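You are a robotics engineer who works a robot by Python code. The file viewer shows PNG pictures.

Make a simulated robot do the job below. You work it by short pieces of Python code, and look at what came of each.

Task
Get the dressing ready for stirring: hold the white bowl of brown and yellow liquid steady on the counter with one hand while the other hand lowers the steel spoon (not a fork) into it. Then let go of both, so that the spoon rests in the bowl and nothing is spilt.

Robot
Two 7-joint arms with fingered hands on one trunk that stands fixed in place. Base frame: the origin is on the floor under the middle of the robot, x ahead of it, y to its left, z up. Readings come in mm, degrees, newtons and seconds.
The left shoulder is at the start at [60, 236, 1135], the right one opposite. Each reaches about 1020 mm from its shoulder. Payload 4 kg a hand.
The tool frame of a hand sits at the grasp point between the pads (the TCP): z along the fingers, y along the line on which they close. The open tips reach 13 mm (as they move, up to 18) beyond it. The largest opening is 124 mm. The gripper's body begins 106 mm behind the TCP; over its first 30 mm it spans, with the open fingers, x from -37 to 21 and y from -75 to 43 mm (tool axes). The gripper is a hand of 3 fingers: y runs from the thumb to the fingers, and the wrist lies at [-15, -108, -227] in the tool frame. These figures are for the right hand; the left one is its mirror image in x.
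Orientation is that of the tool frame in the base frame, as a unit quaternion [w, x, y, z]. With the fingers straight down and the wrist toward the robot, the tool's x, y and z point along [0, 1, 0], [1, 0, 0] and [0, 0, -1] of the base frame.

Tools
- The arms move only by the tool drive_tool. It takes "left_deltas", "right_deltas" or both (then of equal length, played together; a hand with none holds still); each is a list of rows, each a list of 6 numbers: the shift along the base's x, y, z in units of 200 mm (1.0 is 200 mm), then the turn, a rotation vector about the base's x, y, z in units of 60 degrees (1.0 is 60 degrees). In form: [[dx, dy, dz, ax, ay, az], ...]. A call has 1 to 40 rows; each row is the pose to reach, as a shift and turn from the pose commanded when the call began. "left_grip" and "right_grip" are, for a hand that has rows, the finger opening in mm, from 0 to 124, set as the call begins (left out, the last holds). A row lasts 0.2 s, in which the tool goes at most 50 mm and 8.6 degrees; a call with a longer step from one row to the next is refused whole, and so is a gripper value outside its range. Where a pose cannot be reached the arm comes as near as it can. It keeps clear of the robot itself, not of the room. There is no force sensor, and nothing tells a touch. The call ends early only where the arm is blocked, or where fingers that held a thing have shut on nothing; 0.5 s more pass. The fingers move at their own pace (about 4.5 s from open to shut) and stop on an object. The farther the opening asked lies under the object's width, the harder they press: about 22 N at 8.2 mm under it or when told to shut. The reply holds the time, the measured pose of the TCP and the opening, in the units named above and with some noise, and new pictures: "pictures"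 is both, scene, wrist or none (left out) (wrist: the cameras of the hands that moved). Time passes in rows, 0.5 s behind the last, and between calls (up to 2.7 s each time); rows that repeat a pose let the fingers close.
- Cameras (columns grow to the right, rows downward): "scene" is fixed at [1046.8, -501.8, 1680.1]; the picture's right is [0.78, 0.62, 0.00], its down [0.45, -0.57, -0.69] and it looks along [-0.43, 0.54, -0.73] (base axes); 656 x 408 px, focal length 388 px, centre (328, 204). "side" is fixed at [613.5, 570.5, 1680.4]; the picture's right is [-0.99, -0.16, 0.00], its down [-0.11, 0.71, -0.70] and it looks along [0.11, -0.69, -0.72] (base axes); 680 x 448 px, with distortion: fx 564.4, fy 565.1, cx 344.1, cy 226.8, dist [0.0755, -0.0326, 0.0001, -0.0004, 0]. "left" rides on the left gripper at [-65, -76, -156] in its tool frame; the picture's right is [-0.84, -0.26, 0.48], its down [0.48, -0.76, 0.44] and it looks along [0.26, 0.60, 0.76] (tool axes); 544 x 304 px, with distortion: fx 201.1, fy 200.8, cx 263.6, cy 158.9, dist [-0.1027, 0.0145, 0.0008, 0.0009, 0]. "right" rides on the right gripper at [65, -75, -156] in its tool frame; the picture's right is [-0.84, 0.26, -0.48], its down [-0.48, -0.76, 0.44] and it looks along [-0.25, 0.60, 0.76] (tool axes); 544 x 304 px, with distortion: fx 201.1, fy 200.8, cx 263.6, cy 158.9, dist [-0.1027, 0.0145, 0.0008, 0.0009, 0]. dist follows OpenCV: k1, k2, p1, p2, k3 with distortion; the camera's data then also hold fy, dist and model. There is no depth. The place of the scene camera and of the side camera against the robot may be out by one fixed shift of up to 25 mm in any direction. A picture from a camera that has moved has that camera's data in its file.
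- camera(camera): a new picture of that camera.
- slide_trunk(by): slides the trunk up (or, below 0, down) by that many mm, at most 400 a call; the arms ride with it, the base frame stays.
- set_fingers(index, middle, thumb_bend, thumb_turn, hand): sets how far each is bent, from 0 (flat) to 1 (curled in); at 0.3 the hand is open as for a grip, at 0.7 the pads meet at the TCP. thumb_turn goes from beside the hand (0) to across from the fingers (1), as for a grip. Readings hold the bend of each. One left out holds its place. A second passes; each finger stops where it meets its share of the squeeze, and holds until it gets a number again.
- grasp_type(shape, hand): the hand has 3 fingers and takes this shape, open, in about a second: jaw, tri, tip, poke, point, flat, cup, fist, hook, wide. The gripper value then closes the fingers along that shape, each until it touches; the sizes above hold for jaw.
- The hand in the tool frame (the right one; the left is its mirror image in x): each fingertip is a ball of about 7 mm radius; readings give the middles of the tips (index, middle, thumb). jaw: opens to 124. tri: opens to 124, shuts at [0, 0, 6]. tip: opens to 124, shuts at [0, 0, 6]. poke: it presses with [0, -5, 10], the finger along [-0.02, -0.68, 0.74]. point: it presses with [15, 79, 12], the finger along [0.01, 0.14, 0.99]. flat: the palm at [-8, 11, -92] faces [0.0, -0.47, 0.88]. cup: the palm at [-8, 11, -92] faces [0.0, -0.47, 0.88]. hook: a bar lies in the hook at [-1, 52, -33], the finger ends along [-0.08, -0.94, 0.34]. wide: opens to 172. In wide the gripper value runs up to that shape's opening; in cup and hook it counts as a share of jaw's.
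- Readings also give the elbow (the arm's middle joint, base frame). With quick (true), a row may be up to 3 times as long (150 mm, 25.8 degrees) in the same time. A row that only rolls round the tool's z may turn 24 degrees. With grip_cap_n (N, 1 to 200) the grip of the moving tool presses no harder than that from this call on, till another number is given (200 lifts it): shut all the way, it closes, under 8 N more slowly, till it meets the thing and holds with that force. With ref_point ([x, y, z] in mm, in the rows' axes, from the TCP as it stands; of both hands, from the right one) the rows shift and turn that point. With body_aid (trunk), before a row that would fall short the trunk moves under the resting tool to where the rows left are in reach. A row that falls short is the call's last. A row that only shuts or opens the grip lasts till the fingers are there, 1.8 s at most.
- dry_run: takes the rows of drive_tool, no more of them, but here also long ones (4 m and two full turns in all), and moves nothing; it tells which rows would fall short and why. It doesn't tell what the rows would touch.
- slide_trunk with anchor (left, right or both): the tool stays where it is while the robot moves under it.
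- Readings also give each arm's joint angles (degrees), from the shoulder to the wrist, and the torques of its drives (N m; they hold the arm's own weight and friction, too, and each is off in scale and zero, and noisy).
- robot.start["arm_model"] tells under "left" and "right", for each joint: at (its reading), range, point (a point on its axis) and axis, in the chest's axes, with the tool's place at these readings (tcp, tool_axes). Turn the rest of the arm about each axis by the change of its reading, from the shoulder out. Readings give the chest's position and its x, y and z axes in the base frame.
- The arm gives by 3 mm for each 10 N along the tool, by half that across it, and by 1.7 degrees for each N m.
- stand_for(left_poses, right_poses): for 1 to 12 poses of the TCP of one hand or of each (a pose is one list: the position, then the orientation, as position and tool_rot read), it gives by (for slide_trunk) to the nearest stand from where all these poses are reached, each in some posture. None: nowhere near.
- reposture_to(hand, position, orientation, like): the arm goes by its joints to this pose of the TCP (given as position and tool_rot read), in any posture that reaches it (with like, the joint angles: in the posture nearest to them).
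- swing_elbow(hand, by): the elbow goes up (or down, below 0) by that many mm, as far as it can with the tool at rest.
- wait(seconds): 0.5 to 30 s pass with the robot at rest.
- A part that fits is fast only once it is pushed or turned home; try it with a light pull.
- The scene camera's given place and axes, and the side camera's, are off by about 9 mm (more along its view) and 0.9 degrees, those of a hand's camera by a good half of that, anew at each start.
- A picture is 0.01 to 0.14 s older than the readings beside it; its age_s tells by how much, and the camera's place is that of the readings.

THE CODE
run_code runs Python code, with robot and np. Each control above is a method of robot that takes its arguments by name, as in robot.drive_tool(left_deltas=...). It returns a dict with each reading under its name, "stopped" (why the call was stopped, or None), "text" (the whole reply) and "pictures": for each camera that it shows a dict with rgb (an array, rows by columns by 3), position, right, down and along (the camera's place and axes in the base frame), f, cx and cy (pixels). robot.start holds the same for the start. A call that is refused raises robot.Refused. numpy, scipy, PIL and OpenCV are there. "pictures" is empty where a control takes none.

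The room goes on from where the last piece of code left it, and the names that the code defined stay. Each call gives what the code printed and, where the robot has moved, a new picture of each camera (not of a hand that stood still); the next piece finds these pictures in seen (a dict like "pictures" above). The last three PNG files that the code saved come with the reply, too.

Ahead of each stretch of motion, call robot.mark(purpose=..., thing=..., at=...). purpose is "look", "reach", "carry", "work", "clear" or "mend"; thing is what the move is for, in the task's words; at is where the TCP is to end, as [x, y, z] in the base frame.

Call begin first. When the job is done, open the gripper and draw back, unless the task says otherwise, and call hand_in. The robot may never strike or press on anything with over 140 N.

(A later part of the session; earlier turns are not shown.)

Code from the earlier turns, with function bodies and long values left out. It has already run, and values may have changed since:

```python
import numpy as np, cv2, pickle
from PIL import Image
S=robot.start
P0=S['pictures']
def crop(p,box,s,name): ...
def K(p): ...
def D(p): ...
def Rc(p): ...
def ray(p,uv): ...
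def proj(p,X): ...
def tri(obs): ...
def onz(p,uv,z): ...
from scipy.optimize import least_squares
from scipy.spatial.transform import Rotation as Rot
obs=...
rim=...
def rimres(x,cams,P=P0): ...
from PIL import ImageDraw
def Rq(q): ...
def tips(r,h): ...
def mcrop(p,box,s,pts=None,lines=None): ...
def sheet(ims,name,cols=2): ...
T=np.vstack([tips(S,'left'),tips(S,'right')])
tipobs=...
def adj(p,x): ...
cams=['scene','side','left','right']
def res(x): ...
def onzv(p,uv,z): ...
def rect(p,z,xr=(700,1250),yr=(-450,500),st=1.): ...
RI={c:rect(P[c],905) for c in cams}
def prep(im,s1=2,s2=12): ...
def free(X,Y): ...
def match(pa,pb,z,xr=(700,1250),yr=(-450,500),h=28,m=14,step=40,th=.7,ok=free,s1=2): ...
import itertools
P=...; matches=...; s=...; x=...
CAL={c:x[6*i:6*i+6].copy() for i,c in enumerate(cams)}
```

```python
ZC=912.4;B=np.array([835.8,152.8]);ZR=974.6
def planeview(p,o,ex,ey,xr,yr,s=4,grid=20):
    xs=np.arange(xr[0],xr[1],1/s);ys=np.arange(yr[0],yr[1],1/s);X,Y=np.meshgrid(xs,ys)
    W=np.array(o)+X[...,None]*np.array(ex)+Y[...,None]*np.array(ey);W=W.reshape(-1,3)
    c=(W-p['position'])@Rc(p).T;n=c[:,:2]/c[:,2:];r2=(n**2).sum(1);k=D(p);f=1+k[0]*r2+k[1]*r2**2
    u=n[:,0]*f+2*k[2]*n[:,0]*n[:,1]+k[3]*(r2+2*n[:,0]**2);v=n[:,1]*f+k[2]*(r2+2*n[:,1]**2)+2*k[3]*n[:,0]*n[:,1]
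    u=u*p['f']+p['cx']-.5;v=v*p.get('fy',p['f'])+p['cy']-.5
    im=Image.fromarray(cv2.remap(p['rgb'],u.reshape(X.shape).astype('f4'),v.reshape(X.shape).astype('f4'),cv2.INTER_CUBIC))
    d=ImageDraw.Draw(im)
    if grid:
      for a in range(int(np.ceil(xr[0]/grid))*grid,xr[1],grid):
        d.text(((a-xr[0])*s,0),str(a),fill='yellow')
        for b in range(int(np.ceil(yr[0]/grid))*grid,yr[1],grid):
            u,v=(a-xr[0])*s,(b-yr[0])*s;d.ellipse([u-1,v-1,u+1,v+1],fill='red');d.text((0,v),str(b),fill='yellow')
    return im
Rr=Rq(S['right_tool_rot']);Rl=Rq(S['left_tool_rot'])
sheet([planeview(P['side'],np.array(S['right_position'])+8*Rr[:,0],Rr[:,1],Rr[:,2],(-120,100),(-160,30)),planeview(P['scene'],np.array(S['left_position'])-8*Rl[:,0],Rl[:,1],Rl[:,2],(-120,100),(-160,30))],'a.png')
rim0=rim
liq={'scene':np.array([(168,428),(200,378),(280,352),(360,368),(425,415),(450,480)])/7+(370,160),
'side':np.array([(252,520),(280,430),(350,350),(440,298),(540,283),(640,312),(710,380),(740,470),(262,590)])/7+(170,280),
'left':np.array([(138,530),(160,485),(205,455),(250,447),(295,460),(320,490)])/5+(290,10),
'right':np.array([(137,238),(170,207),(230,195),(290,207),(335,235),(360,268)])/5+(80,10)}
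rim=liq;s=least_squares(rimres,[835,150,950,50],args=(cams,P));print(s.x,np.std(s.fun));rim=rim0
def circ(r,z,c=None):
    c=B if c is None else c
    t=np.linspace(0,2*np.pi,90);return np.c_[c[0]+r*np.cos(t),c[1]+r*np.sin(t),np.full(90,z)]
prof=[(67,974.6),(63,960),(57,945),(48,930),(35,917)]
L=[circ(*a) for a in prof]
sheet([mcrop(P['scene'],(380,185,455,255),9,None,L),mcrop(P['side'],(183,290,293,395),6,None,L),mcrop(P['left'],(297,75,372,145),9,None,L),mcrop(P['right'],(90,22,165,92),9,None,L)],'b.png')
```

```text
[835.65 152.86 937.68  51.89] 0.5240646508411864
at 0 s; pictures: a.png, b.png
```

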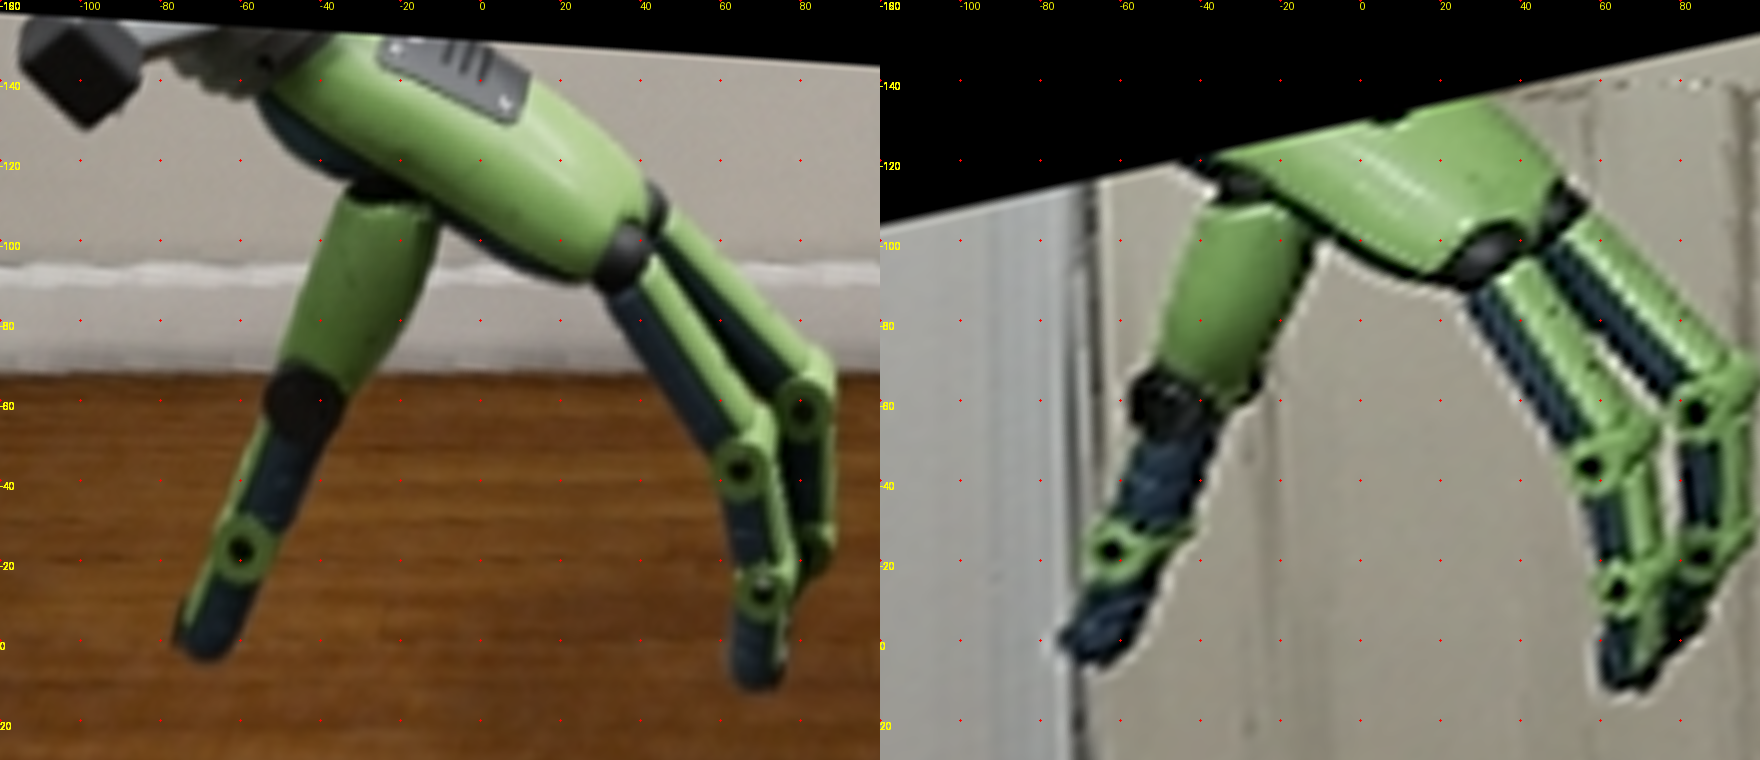

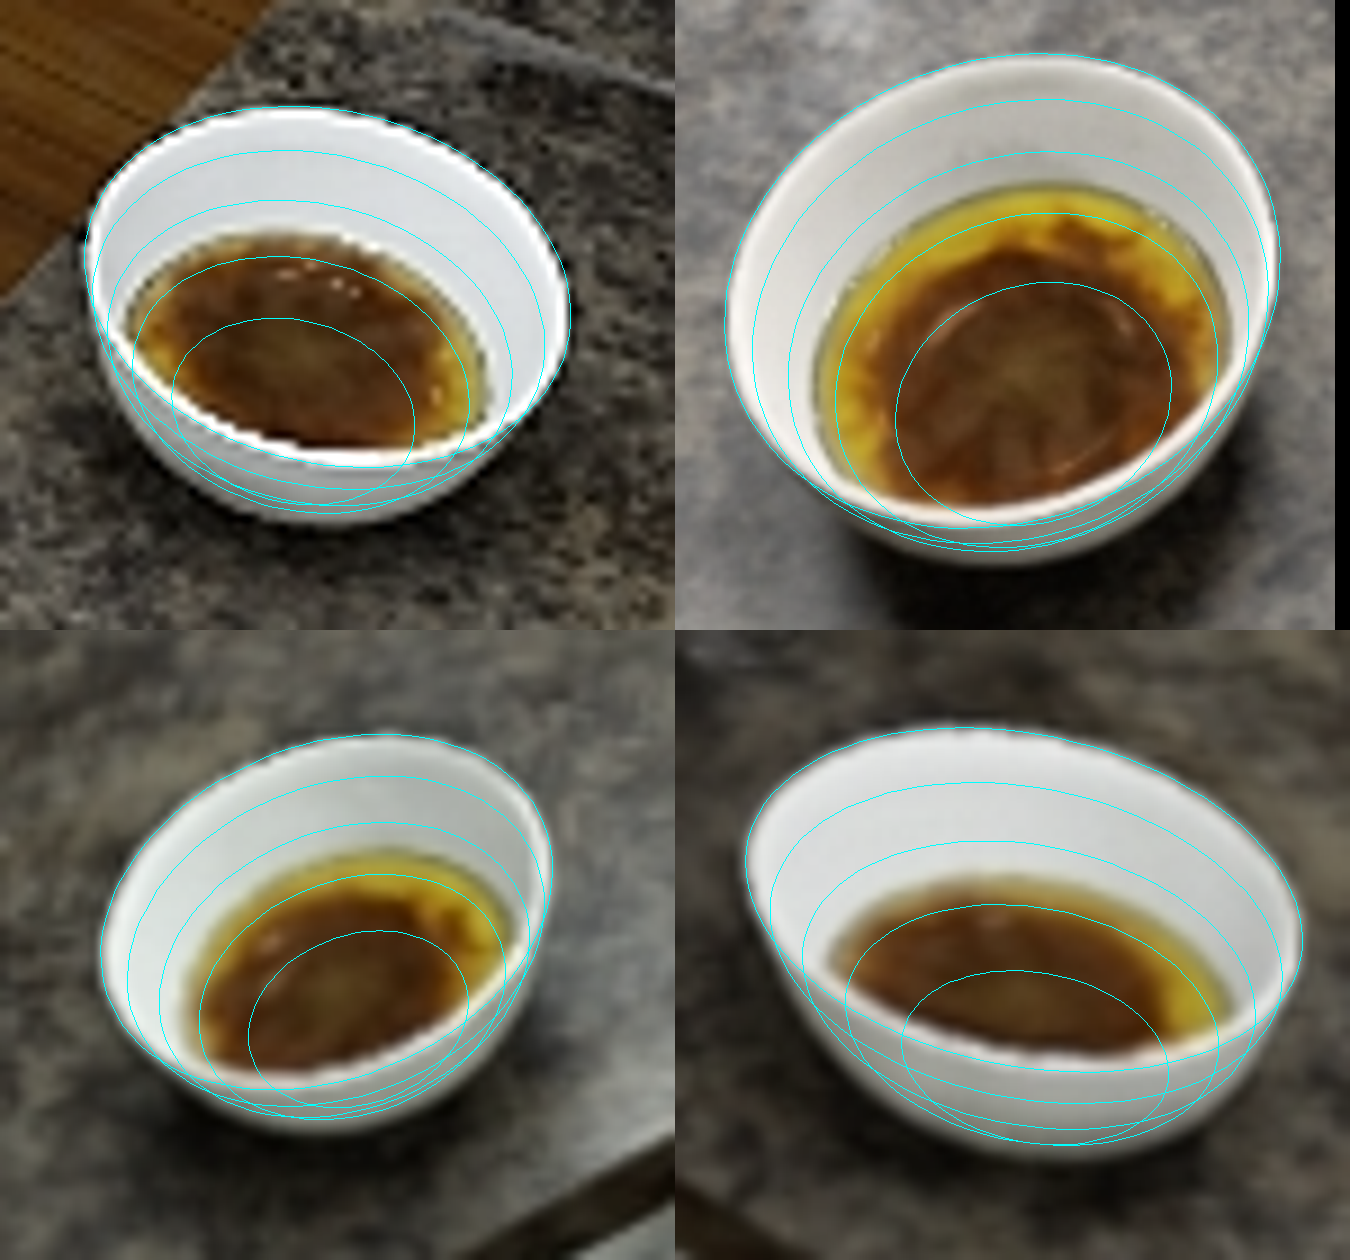

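```python
def avg(cam,n=6):
    ps=[robot.camera(camera=cam)['pictures'][cam] for _ in range(n)]
    p=dict(ps[0]);p['rgb']=np.mean([q['rgb'] for q in ps],0).round().astype('u1')
    for k in ('position','right','down','along'): p[k]=np.mean([q[k] for q in ps],0)
    return p
A0={c:avg(c,2) for c in ['scene','side']}
PA=dict(P);PA.update({c:adj(A0[c],CAL[c]) for c in A0})
E=np.array([787.6,-136.5,ZC]);Tp=np.array([819,-323.5,ZC]);u=(Tp-E)/np.linalg.norm(Tp-E);v=np.cross([0,0,1],u)
print(u,v,np.linalg.norm(Tp-E),np.degrees(np.arctan2(v[1],v[0])))
sheet([planeview(PA[c],E+[0,0,8],u,-v,(-20,210),(-35,35),5,10) for c in cams],'a.png',1)
sheet([planeview(PA[c],E,u,[0,0,-1],(-20,210),(-45,25),5,10) for c in ['scene','left','right']],'b.png',1)
print(robot.camera(camera='side')['text'])
```

```text
[ 0.17 -0.99  0.  ] [ 0.99  0.17 -0.  ] 189.6179316414985 9.531867944044995
taken
at 0 s; pictures: a.png, b.png
```

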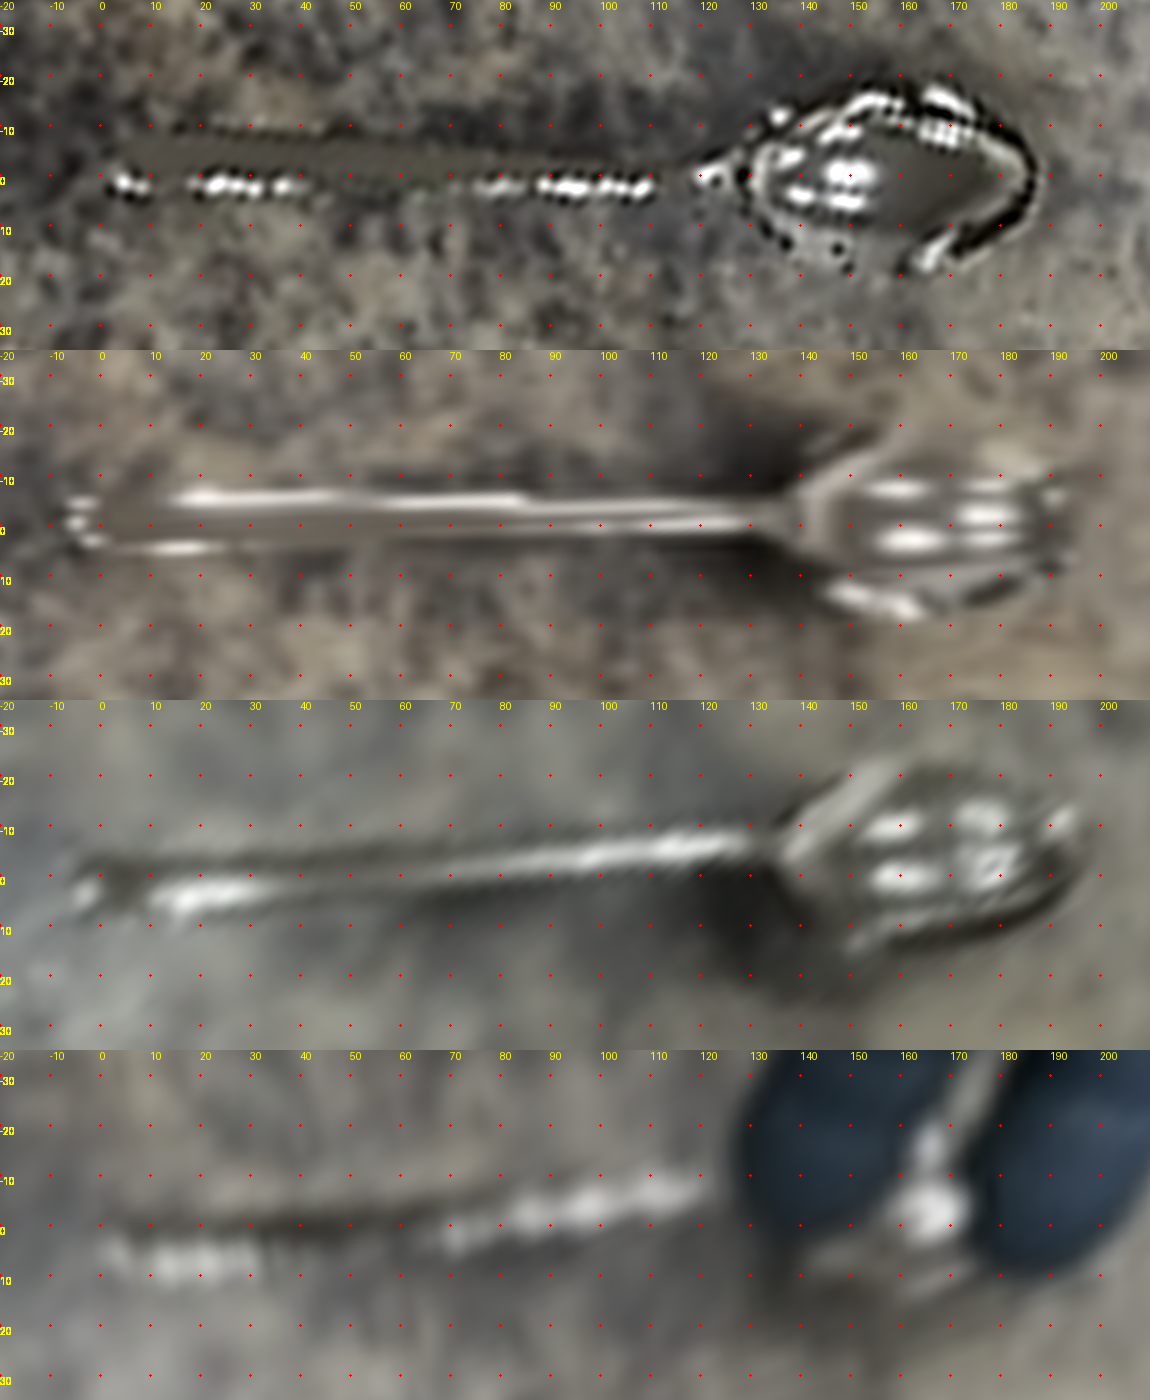

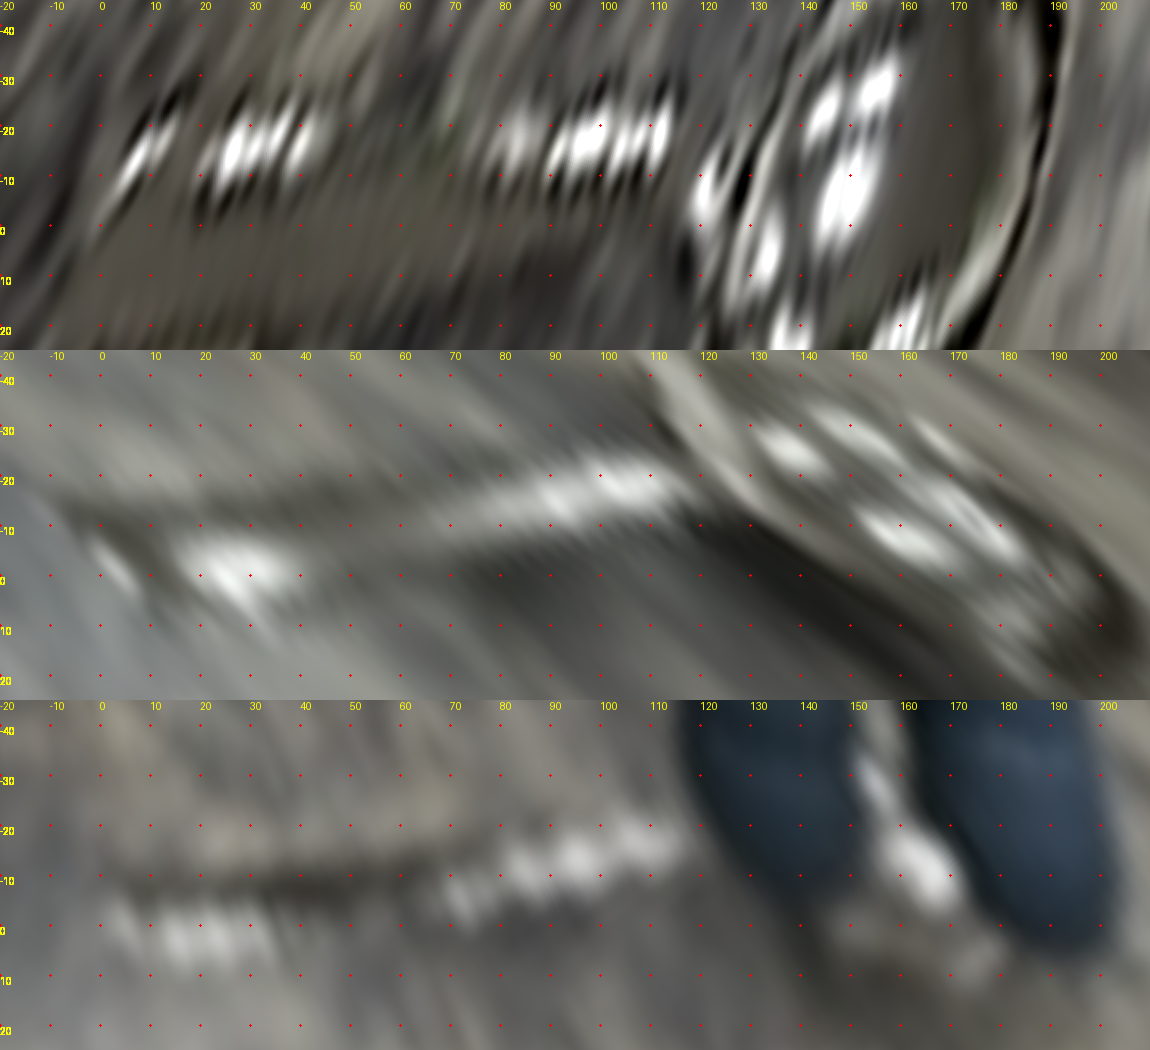

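```python
R0=np.array([[0,1,0],[1,0,0],[0,0,-1.]]).T
def rv(ax,deg): ax=np.array(ax,float);return Rot.from_rotvec(ax/np.linalg.norm(ax)*np.radians(deg)).as_matrix()
def quat(R): q=Rot.from_matrix(R).as_quat();return [float(q[3]),*map(float,q[:3])]
cmd={h:(np.array(S[h+'_position']),Rq(S[h+'_tool_rot'])) for h in ('left','right')}
def rows(h,poses,c=None):
    p0,Ra=c or cmd[h]
    return [[*map(float,(p-p0)/200),*map(float,np.degrees(Rot.from_matrix(R@Ra.T).as_rotvec())/60)] for p,R in poses]
def ease(t,a=.25):
    vm=1/(1-a)
    return vm*t*t/(2*a) if t<a else (1-vm*(1-t)**2/(2*a) if t>1-a else vm*(t-a/2))
def bez(pts,t):
    pts=np.array(pts,float)
    while len(pts)>1: pts=pts[:-1]*(1-t)+pts[1:]*t
    return pts[0]
def slerp(Ra,Rb,t): return Rot.from_rotvec(Rot.from_matrix(Rb@Ra.T).as_rotvec()*t).as_matrix()@Ra
def path(pts,Ra,Rb,n,r0=0,r1=1):
    return [(bez(pts,ease(k/n)),slerp(Ra,Rb,ease(float(np.clip((k/n-r0)/(r1-r0),0,1))))) for k in range(1,n+1)]
def steps(h,ps):
    q=[cmd[h]]+ps
    return max(np.linalg.norm(a[0]-b[0]) for a,b in zip(q,q[1:])),max(np.degrees(Rot.from_matrix(a[1]@b[1].T).magnitude()) for a,b in zip(q,q[1:]))
def show(r,hs=('left','right')):
    print('t',r['t'],'stopped',r['stopped'],'chest',r['chest position'])
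    for h in hs:
        print(h,*[f"{k}={r[h+'_'+k]}" for k in ('position','width','bend','fingertips','joint angles','joint torques','elbow')],sep='\n  ')
        print('  err',np.array(r[h+'_position'])-cmd[h][0],np.degrees(Rot.from_matrix(Rq(r[h+'_tool_rot'])@cmd[h][1].T).as_rotvec()))
def go(left=None,right=None,**kw):
    if left: kw['left_deltas']=rows('left',left)
    if right: kw['right_deltas']=rows('right',right)
    r=robot.drive_tool(**kw)
    if left: cmd['left']=left[-1]
    if right: cmd['right']=right[-1]
    show(r)
    if r['stopped']: print(r['text'])
    return r
# left hold
RL=rv([0,0,1],-12)@rv([0,1,0],10)@np.array([[0,0,-1],[0,1,0],[1,0,0.]]).T
pL=np.r_[B,952]-RL@np.array([0,3,-2.])
pLpre=pL-95*RL[:,2]+[0,0,12]
# right pick
RG=rv(v,-5)@rv([0,0,1],9.5)@R0
pG=E+88*u+3*v+[0,0,17]
pGpre=pG-45*RG[:,2]
print(RL,pL,pLpre,RG,pG,pGpre)
def place(al,tilt,roll,r=52,z=984):
    a=np.radians(al);return np.r_[B+r*np.array([np.cos(a),np.sin(a)]),z], rv([0,0,1],al-90)@rv([1,0,0],tilt)@rv([0,1,0],-roll)@R0
Lp=path([cmd['left'][0],[570,260,1100],pLpre-70*RL[:,2]+[0,0,15],pLpre],cmd['left'][1],RL,22,0,.92)
Rp=path([cmd['right'][0],[700,-205,1150],pGpre+[0,0,80],pGpre],cmd['right'][1],RG,22)
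print(steps('left',Lp),steps('right',Rp))
print(robot.dry_run(left_deltas=rows('left',Lp+[(pL,RL)]),right_deltas=rows('right',Rp+[(pG,RG)]))['text'])
for al,t,ro in [(90,25,0),(80,25,0),(70,25,0),(60,25,0),(75,25,6),(60,25,6),(45,25,6)]:
    pp,RP=place(al,t,ro)
    RR=Rp+[(pG,RG),(pG+[0,0,100],RG),(pp+[0,0,80],RP),(pp+[0,0,30],RP),(pp,RP)]
    print(al,t,ro,pp+RP@[-15,-108,-227],robot.dry_run(left_deltas=rows('left',Lp+[(pL,RL)]*5),right_deltas=rows('right',RR))['text'])
```

```text
[[-0.17  0.21  0.96]
 [ 0.04  0.98 -0.2 ]
 [-0.98  0.   -0.17]] [837.1  149.46 951.65] [745.59 168.91 980.15] [[-0.16  0.99  0.01]
 [ 0.98  0.17 -0.09]
 [-0.09  0.   -1.  ]] [ 805.13 -222.79  929.4 ] [ 804.48 -218.92  974.23]
(np.float64(27.25493230771521), np.float64(7.04937939067359)) (np.float64(28.775479535005097), np.float64(0.6509275870105456))
every row is in reach
left fingertips at the last pose, as now bent (base frame): [[856.0, 215.0, 959.0], [853.0, 216.0, 942.0], [824.0, 81.0, 952.0]]
right fingertips at the last pose, as now bent (base frame): [[871.0, -204.0, 923.0], [873.0, -220.0, 925.0], [736.0, -234.0, 927.0]]
90 25 0 [ 727.8    95.27 1183.39] every row is in reach
left fingertips at the last pose, as now bent (base frame): [[856.0, 215.0, 959.0], [853.0, 216.0, 942.0], [824.0, 81.0, 952.0]]
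right fingertips at the last pose, as now bent (base frame): [[904.0, 214.0, 983.0], [904.0, 199.0, 975.0], [766.0, 206.0, 982.0]]
80 25 0 [ 719.45  114.9  1183.39] every row is in reach
left fingertips at the last pose, as now bent (base frame): [[856.0, 215.0, 959.0], [853.0, 216.0, 942.0], [824.0, 81.0, 952.0]]
right fingertips at the last pose, as now bent (base frame): [[913.0, 201.0, 983.0], [910.0, 186.0, 975.0], [776.0, 217.0, 982.0]]
70 25 0 [ 714.64  135.68 1183.39] every row is in reach
left fingertips at the last pose, as now bent (base frame): [[856.0, 215.0, 959.0], [853.0, 216.0, 942.0], [824.0, 81.0, 952.0]]
right fingertips at the last pose, as now bent (base frame): [[920.0, 187.0, 983.0], [915.0, 173.0, 975.0], [788.0, 226.0, 982.0]]
60 25 0 [ 713.5   156.98 1183.39] every row is in reach
left fingertips at the last pose, as now bent (base frame): [[856.0, 215.0, 959.0], [853.0, 216.0, 942.0], [824.0, 81.0, 952.0]]
right fingertips at the last pose, as now bent (base frame): [[925.0, 172.0, 983.0], [917.0, 158.0, 975.0], [801.0, 233.0, 982.0]]
75 25 6 [ 695.61  136.29 1172.03] every row is in reach
left fingertips at the last pose, as now bent (base frame): [[856.0, 215.0, 959.0], [853.0, 216.0, 942.0], [824.0, 81.0, 952.0]]
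right fingertips at the last pose, as now bent (base frame): [[916.0, 191.0, 989.0], [913.0, 176.0, 982.0], [783.0, 225.0, 975.0]]
60 25 6 [ 696.12  173.13 1172.03] every row is in reach
left fingertips at the last pose, as now bent (base frame): [[856.0, 215.0, 959.0], [853.0, 216.0, 942.0], [824.0, 81.0, 952.0]]
right fingertips at the last pose, as now bent (base frame): [[924.0, 169.0, 989.0], [916.0, 155.0, 982.0], [803.0, 236.0, 975.0]]
45 25 6 [ 706.14  208.59 1172.03] right hand would fall short: row 25, 26, 27 (row 25: the arm is stretched; short by 29.0 mm and 4.0 degrees; no clear posture reaches the last pose from here; it does with the tool turned by [20.0, -22.0, 3.0] degrees about the base axes; with body_aid the robot looks for a place from which the rows are in reach)
left fingertips at the last pose, as now bent (base frame): [[856.0, 215.0, 959.0], [853.0, 216.0, 942.0], [824.0, 81.0, 952.0]]
right fingertips at the last pose, as now bent (base frame): [[925.0, 145.0, 989.0], [914.0, 134.0, 982.0], [826.0, 241.0, 975.0]]
at 0 s; pictures: scene, side
```

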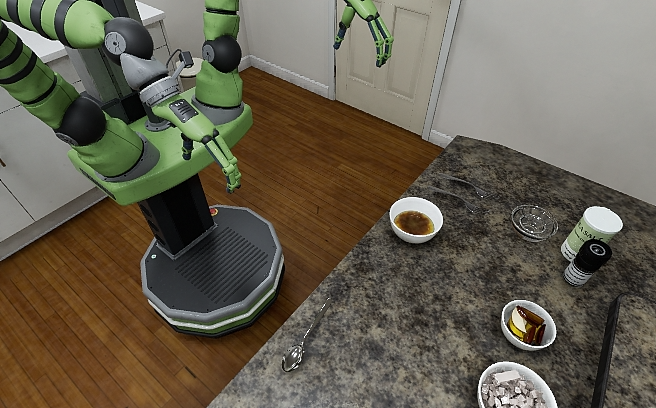

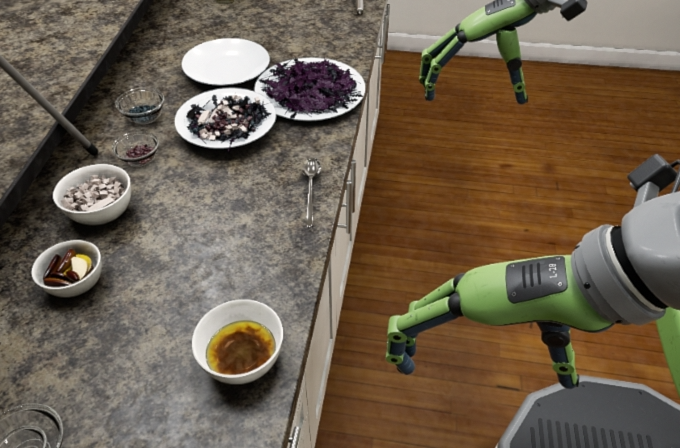

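```python
robot.mark(purpose="reach",thing="white bowl of brown and yellow liquid",at=[float(a) for a in pL])
r=robot.grasp_type(shape='wide',hand='left');show(r,('left',))
robot.mark(purpose="reach",thing="steel spoon (right hand) and white bowl (left hand)",at=[float(a) for a in pGpre])
r1=go(Lp,Rp,right_grip=28)
```

```text
t 0.9 stopped None chest [0.6, 0.7, 1135.3]
left
  position=[527.7, 311.4, 1246.0]
  width=170.2
  bend=[0.18, 0.21, 0.42, 0.97]
  fingertips=[[-8.2, 92.6, -11.8], [8.6, 90.2, -10.5], [0.0, -90.5, -13.9]]
  joint angles=[3.2, -7.1, 7.3, 110.9, -27.1, 41.9, 12.4]
  joint torques=[-3.37, -9.12, 3.44, -8.96, -0.13, -0.69, 0.07]
  elbow=[49.3, 365.9, 1511.5]
  err [-0.2  0.4  0.1] [0. 0. 0.]
t 9.8 stopped None chest [2.8, 0.2, 1136.0]
left
  position=[743.9, 168.0, 981.6]
  width=171.6
  bend=[0.18, 0.19, 0.43, 0.97]
  fingertips=[[-8.2, 92.6, -11.8], [9.4, 93.4, -11.9], [0.2, -91.9, -15.2]]
  joint angles=[34.8, 76.1, 53.1, 116.2, 5.5, -101.8, 15.7]
  joint torques=[-8.44, -21.92, 9.37, 0.38, -1.12, -0.37, -0.11]
  elbow=[401.2, 446.6, 1133.5]
  err [-1.69 -0.91  1.45] [-0.1   0.37  0.2 ]
right
  position=[803.8, -218.2, 973.6]
  width=28.3
  bend=[0.61, 0.61, 0.61, 1.0]
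  fingertips=[[8.5, 20.7, 4.2], [-10.0, 21.2, 4.4], [0.0, -22.0, 7.7]]
  joint angles=[-3.5, 45.7, -1.8, 80.5, -42.7, 21.3, 20.2]
  joint torques=[-8.84, -24.44, 3.85, -6.79, -0.23, -0.81, 0.16]
  elbow=[370.1, -304.7, 1376.0]
  err [-0.68  0.72 -0.63] [0.1  0.28 0.39]
at 10 s; pictures: scene, right, left, side
```

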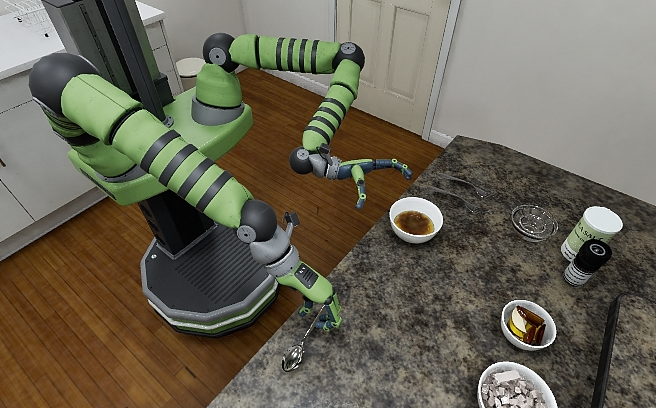

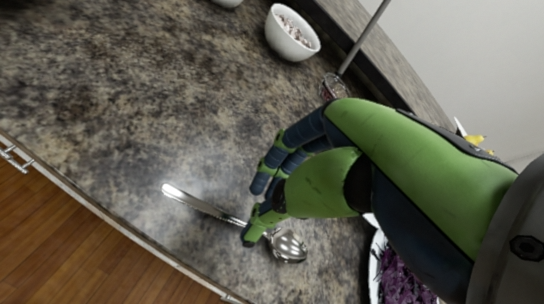

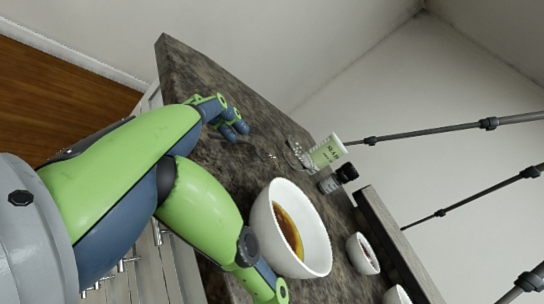

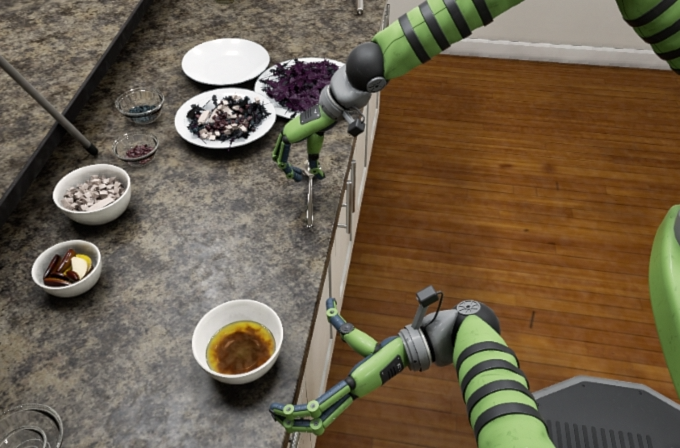

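```python
P1raw=dict(seen)
P1={c:adj(P1raw[c],CAL[c]) for c in cams}
T1=np.vstack([tips(r1,'left'),tips(r1,'right')]);print(T1)
prof=[(67.3,974.6),(64.5,960),(59.5,945),(51,930),(40,918)]
L=[circ(*a) for a in prof]
sheet([mcrop(P1['left'],(200,100,360,304),5,T1[:3],L),mcrop(P1['right'],(150,120,320,280),6,T1[3:])],'a.png')
sheet([mcrop(P1['scene'],(295,290,355,350),9,T1),mcrop(P1['scene'],(350,150,420,215),8,T1),mcrop(P1['side'],(270,140,330,200),9,T1),mcrop(P1['side'],(255,290,375,430),4,T1)],'b.png')
sheet([planeview(p,E+[0,0,8],u,-v,(-20,210),(-35,35),5,10) for p in [P1['right'],P1['side']]]+[planeview(P1['right'],E+3*v,u,[0,0,-1],(-20,210),(-45,25),5,10)],'c.png',1)
```

```text
[[ 752.92  260.75  991.51]
 [ 749.89  262.14  974.21]
 [ 710.43   81.12  984.41]
 [ 822.78 -206.65  968.6 ]
 [ 826.44 -224.74  969.97]
 [ 782.21 -222.63  966.03]]
at 10 s; pictures: b.png, c.png
```

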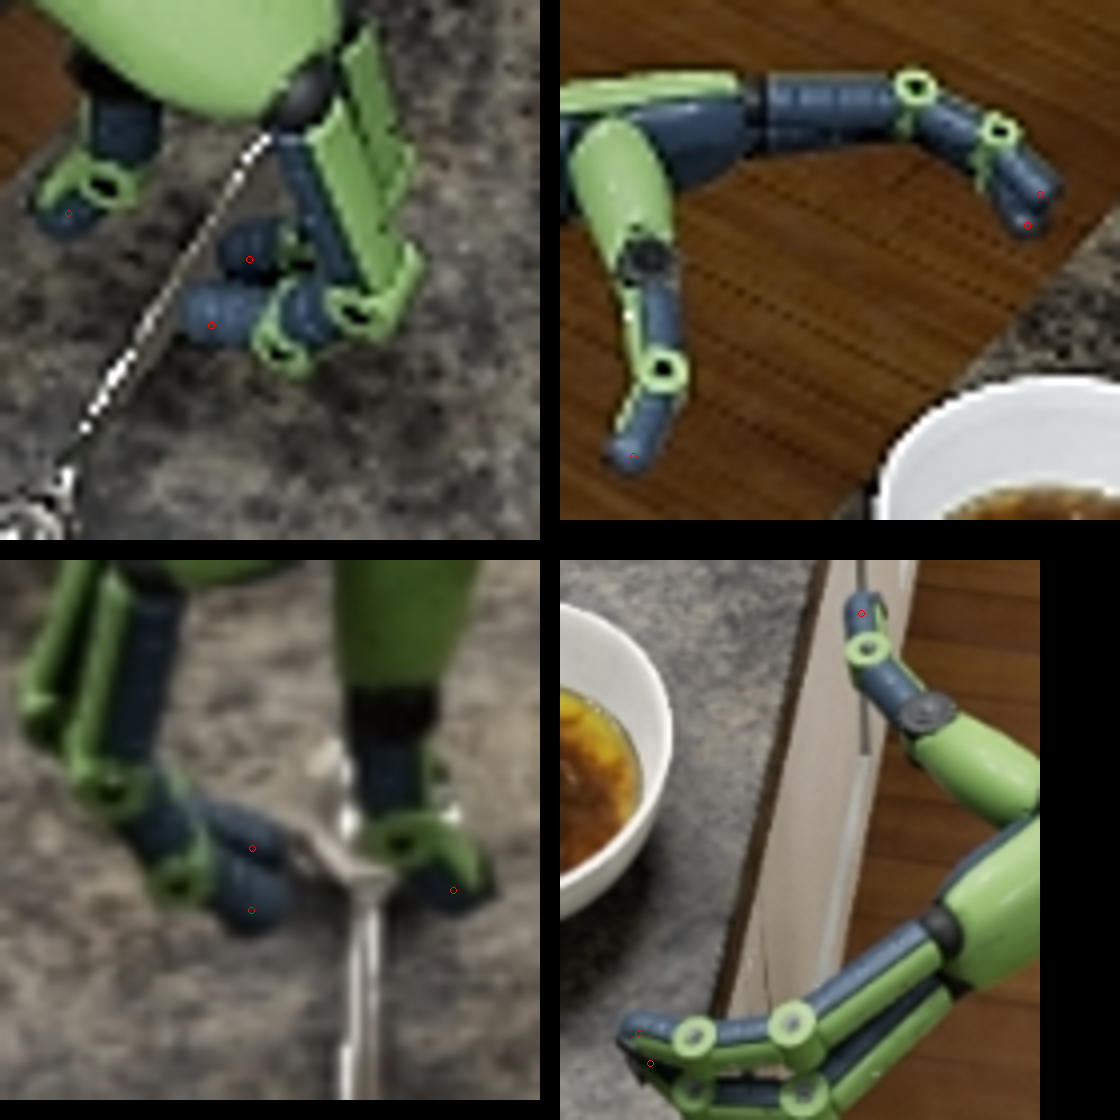

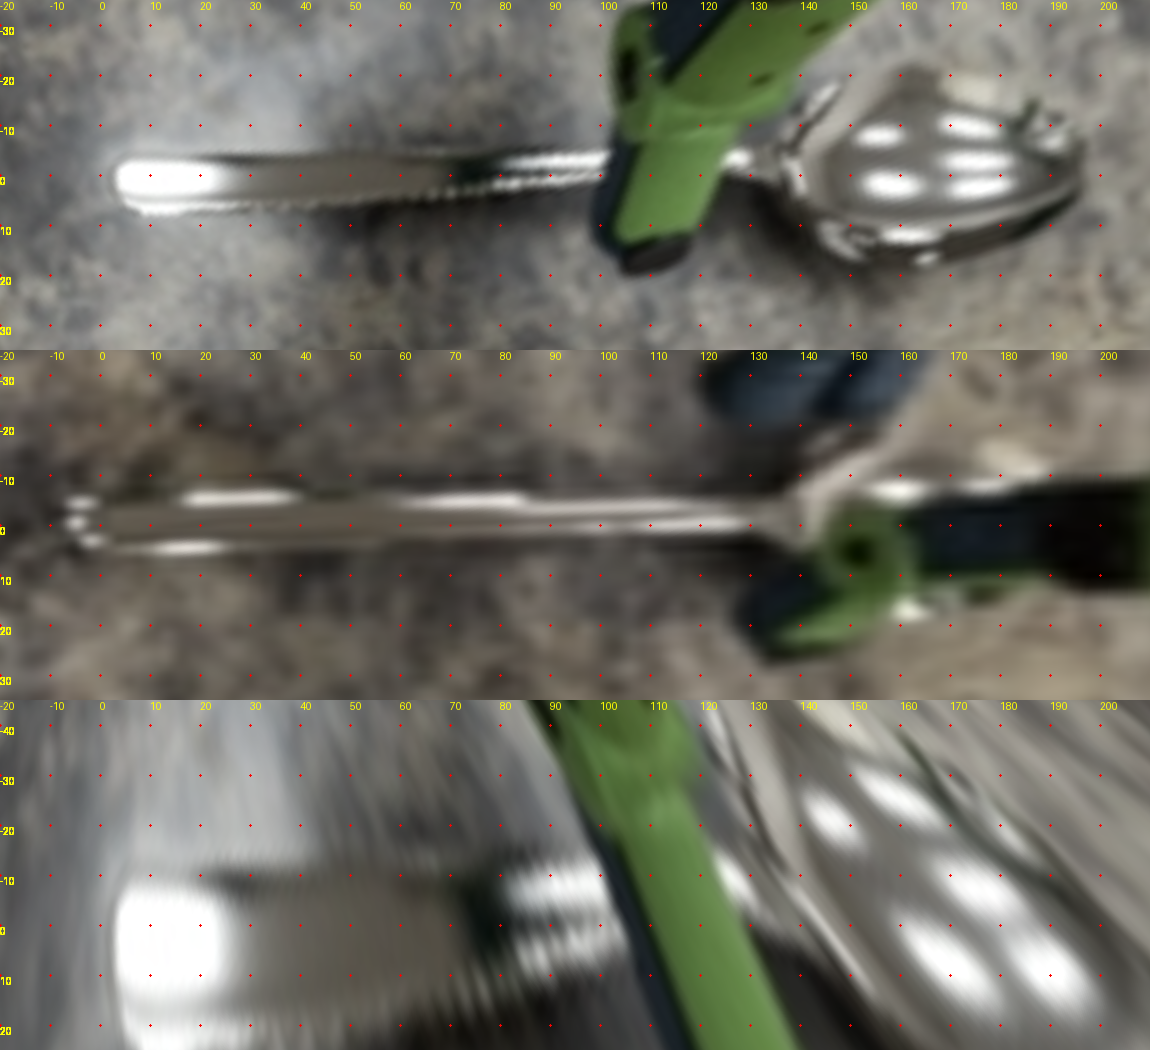

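View /workdir/runs/start0/a.png

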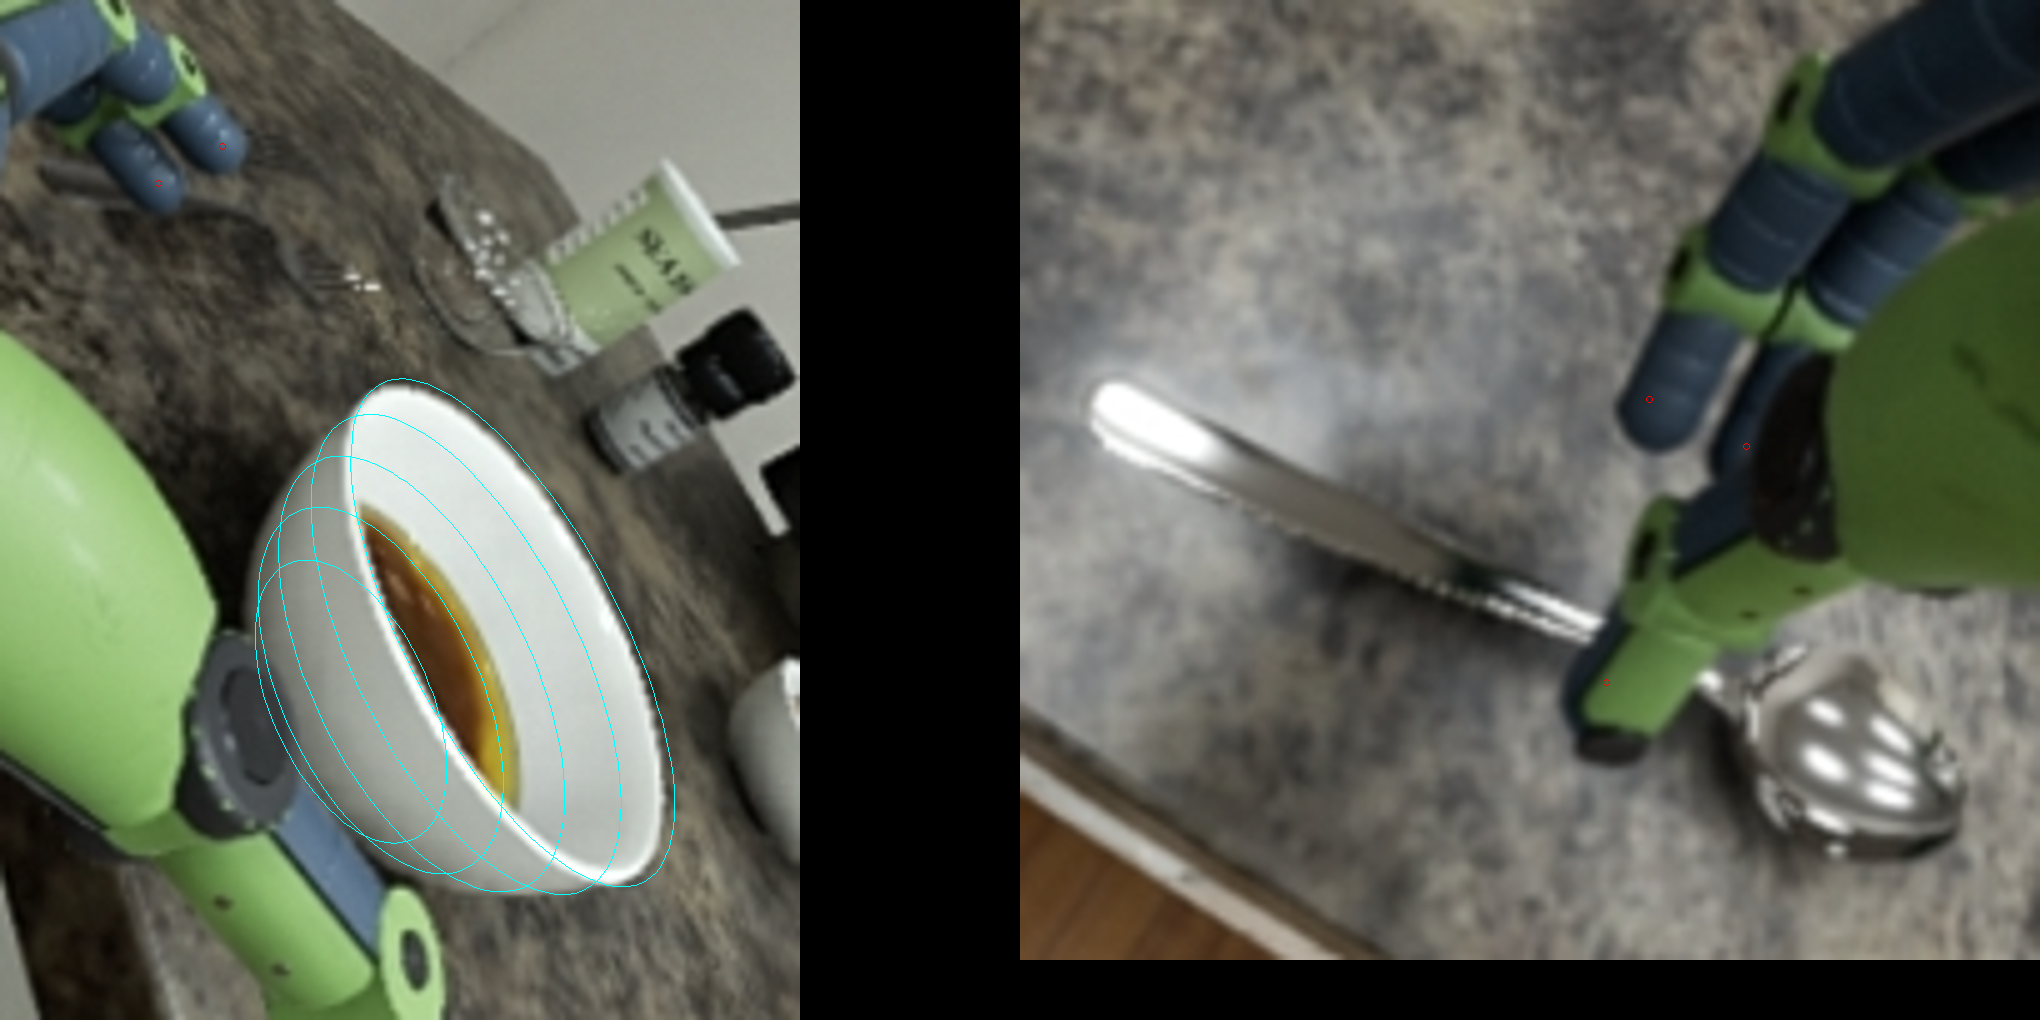

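```python
views={'scene':('scene',P0['scene']),'side':('side',P0['side']),'left':('left',P0['left']),'right':('right',P0['right']),'left1':('left',P1raw['left']),'right1':('right',P1raw['right'])}
rim['left1']=np.array([(395,381),(440,396),(500,452),(570,545),(630,660),(660,770),(652,850),(615,884),(560,866),(490,800),(420,690),(370,570),(345,470),(355,410)])/5+(200,100)
tip1={'scene':[(3,(295+250/9,290+250/9)),(4,(295+212/9,290+314/9)),(5,(295+66/9,290+210/9)),(0,(350+(1036-560)/8,150+188/8)),(1,(350+(1026-560)/8,150+218/8)),(2,(350+(630-560)/8,150+450/8))],
'side':[(3,(270+254/9,140+(900-560)/9)),(5,(270+455/9,140+(882-560)/9)),(2,(255+(862-560)/4,290+(610-560)/4)),(0,(255+(640-560)/4,290+(1030-560)/4))],
'left1':[(0,(200+222/5,100+150/5)),(1,(200+160/5,100+188/5))],
'right1':[(3,(150+(1655-1020)/6,120+412/6))]}
hv=['left','right','left1','right1']
def mk(x):
    Q={}
    for k,(c,p) in views.items():
        i=cams.index(c);d=x[6*i:6*i+6].copy()
        if k in hv: j=hv.index(k);d=d+x[32+6*j:38+6*j]
        Q[k]=adj(p,d)
    return Q
def res2(x):
    Q=mk(x);sh=x[24:27];zc=x[27];r=[]
    for i,c in enumerate(cams):
        d=Rc(P0[c]).T@x[6*i:6*i+3]
        if i<2: r+=list((d-sh)/7)+list(x[6*i+3:6*i+6]/.6)
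        else: r+=list(d/3.5)+list(x[6*i+3:6*i+6]/.35)
        for j,uv in tipobs[c]: r+=list((proj(Q[c],T[j])[0]-uv)/(1.5 if c=='side' else 1))
    for c in tip1:
        for j,uv in tip1[c]: r+=list((proj(Q[c],T1[j])[0]-uv)/.7)
    r+=list(sh/12)+list((x[32:].reshape(-1,6)/[.6,.6,.6,.15,.15,.15]).ravel())
    for c in rim:
        C=proj(Q[c],circ(x[31],x[30],x[28:30]));a=C[:-1];d=C[1:]-a
        for uv in rim[c]:
            i=np.argmin(np.linalg.norm(a+d/2-uv,axis=1));w=uv-a[i];r.append((d[i,0]*w[1]-d[i,1]*w[0])/np.linalg.norm(d[i])/.7)
    for a,ua,b,ub in matches: r+=list((onzv(Q[a],ua,zc)-onzv(Q[b],ub,zc))[:,:2].ravel()/1.)
    return np.array(r)
x2=np.r_[x,np.zeros(24)];Q=mk(x2)
for a in cams:
    ua,ub=match(Q[a],Q['right1'],ZC,ok=lambda X,Y:free(X,Y) and Y<60 and X<1050);print(a,len(ua))
    if len(ua): matches.append((a,ua,'right1',ub))
s=least_squares(res2,x2,loss='soft_l1');x2=s.x;Q=mk(x2)
print(x2[:24].reshape(4,6),x2[24:32],x2[32:].reshape(-1,6),s.cost,len(s.fun),np.sqrt(np.diag(np.linalg.inv(s.jac.T@s.jac)))[24:32],sep='\n')
E[2]=x2[27]
sheet([planeview(Q[c],E+[0,0,10],u,-v,(-20,210),(-25,25),6,10) for c in ['scene','side','right1','left','right']],'a.png',1)
for c in ['scene','side','right1','left','right']:
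    d=Q[c]['position']-(E+90*u+[0,0,10]);print(c,d@u/d[2],d@v/d[2])
```

```text
scene 35
side 28
left 37
right 36
[[ 16.55 -17.76 -19.36   0.14  -0.18  -0.05]
 [ -4.66  -1.1  -16.99   0.74  -0.44   0.01]
 [  0.97  -4.21  -2.89  -0.12   0.07   0.19]
 [  3.46  -4.37   4.84   0.14   0.15  -0.26]]
[  6.24   9.51  15.74 911.11 836.56 153.39 973.12  67.02]
[[ 0.13  0.07  0.34  0.02  0.11 -0.05]
 [ 0.46  0.51 -0.43  0.07 -0.04  0.02]
 [-0.11 -0.17 -0.43 -0.05 -0.09  0.09]
 [-0.34 -0.62  0.59 -0.04  0.07 -0.06]]
49.25217579713839
1175
[6.11 4.94 6.96 0.58 0.61 0.47 0.64 0.26]
scene 0.3890256855523828 0.26715745183575323
side -1.0709692067992524 -0.06457689321833737
right1 -0.41037919585176436 -0.32684275481056585
left -1.0708855923730518 -0.5526691517941069
right -0.35830553424065203 -0.7492806303018773
at 10 s; pictures: a.png
```

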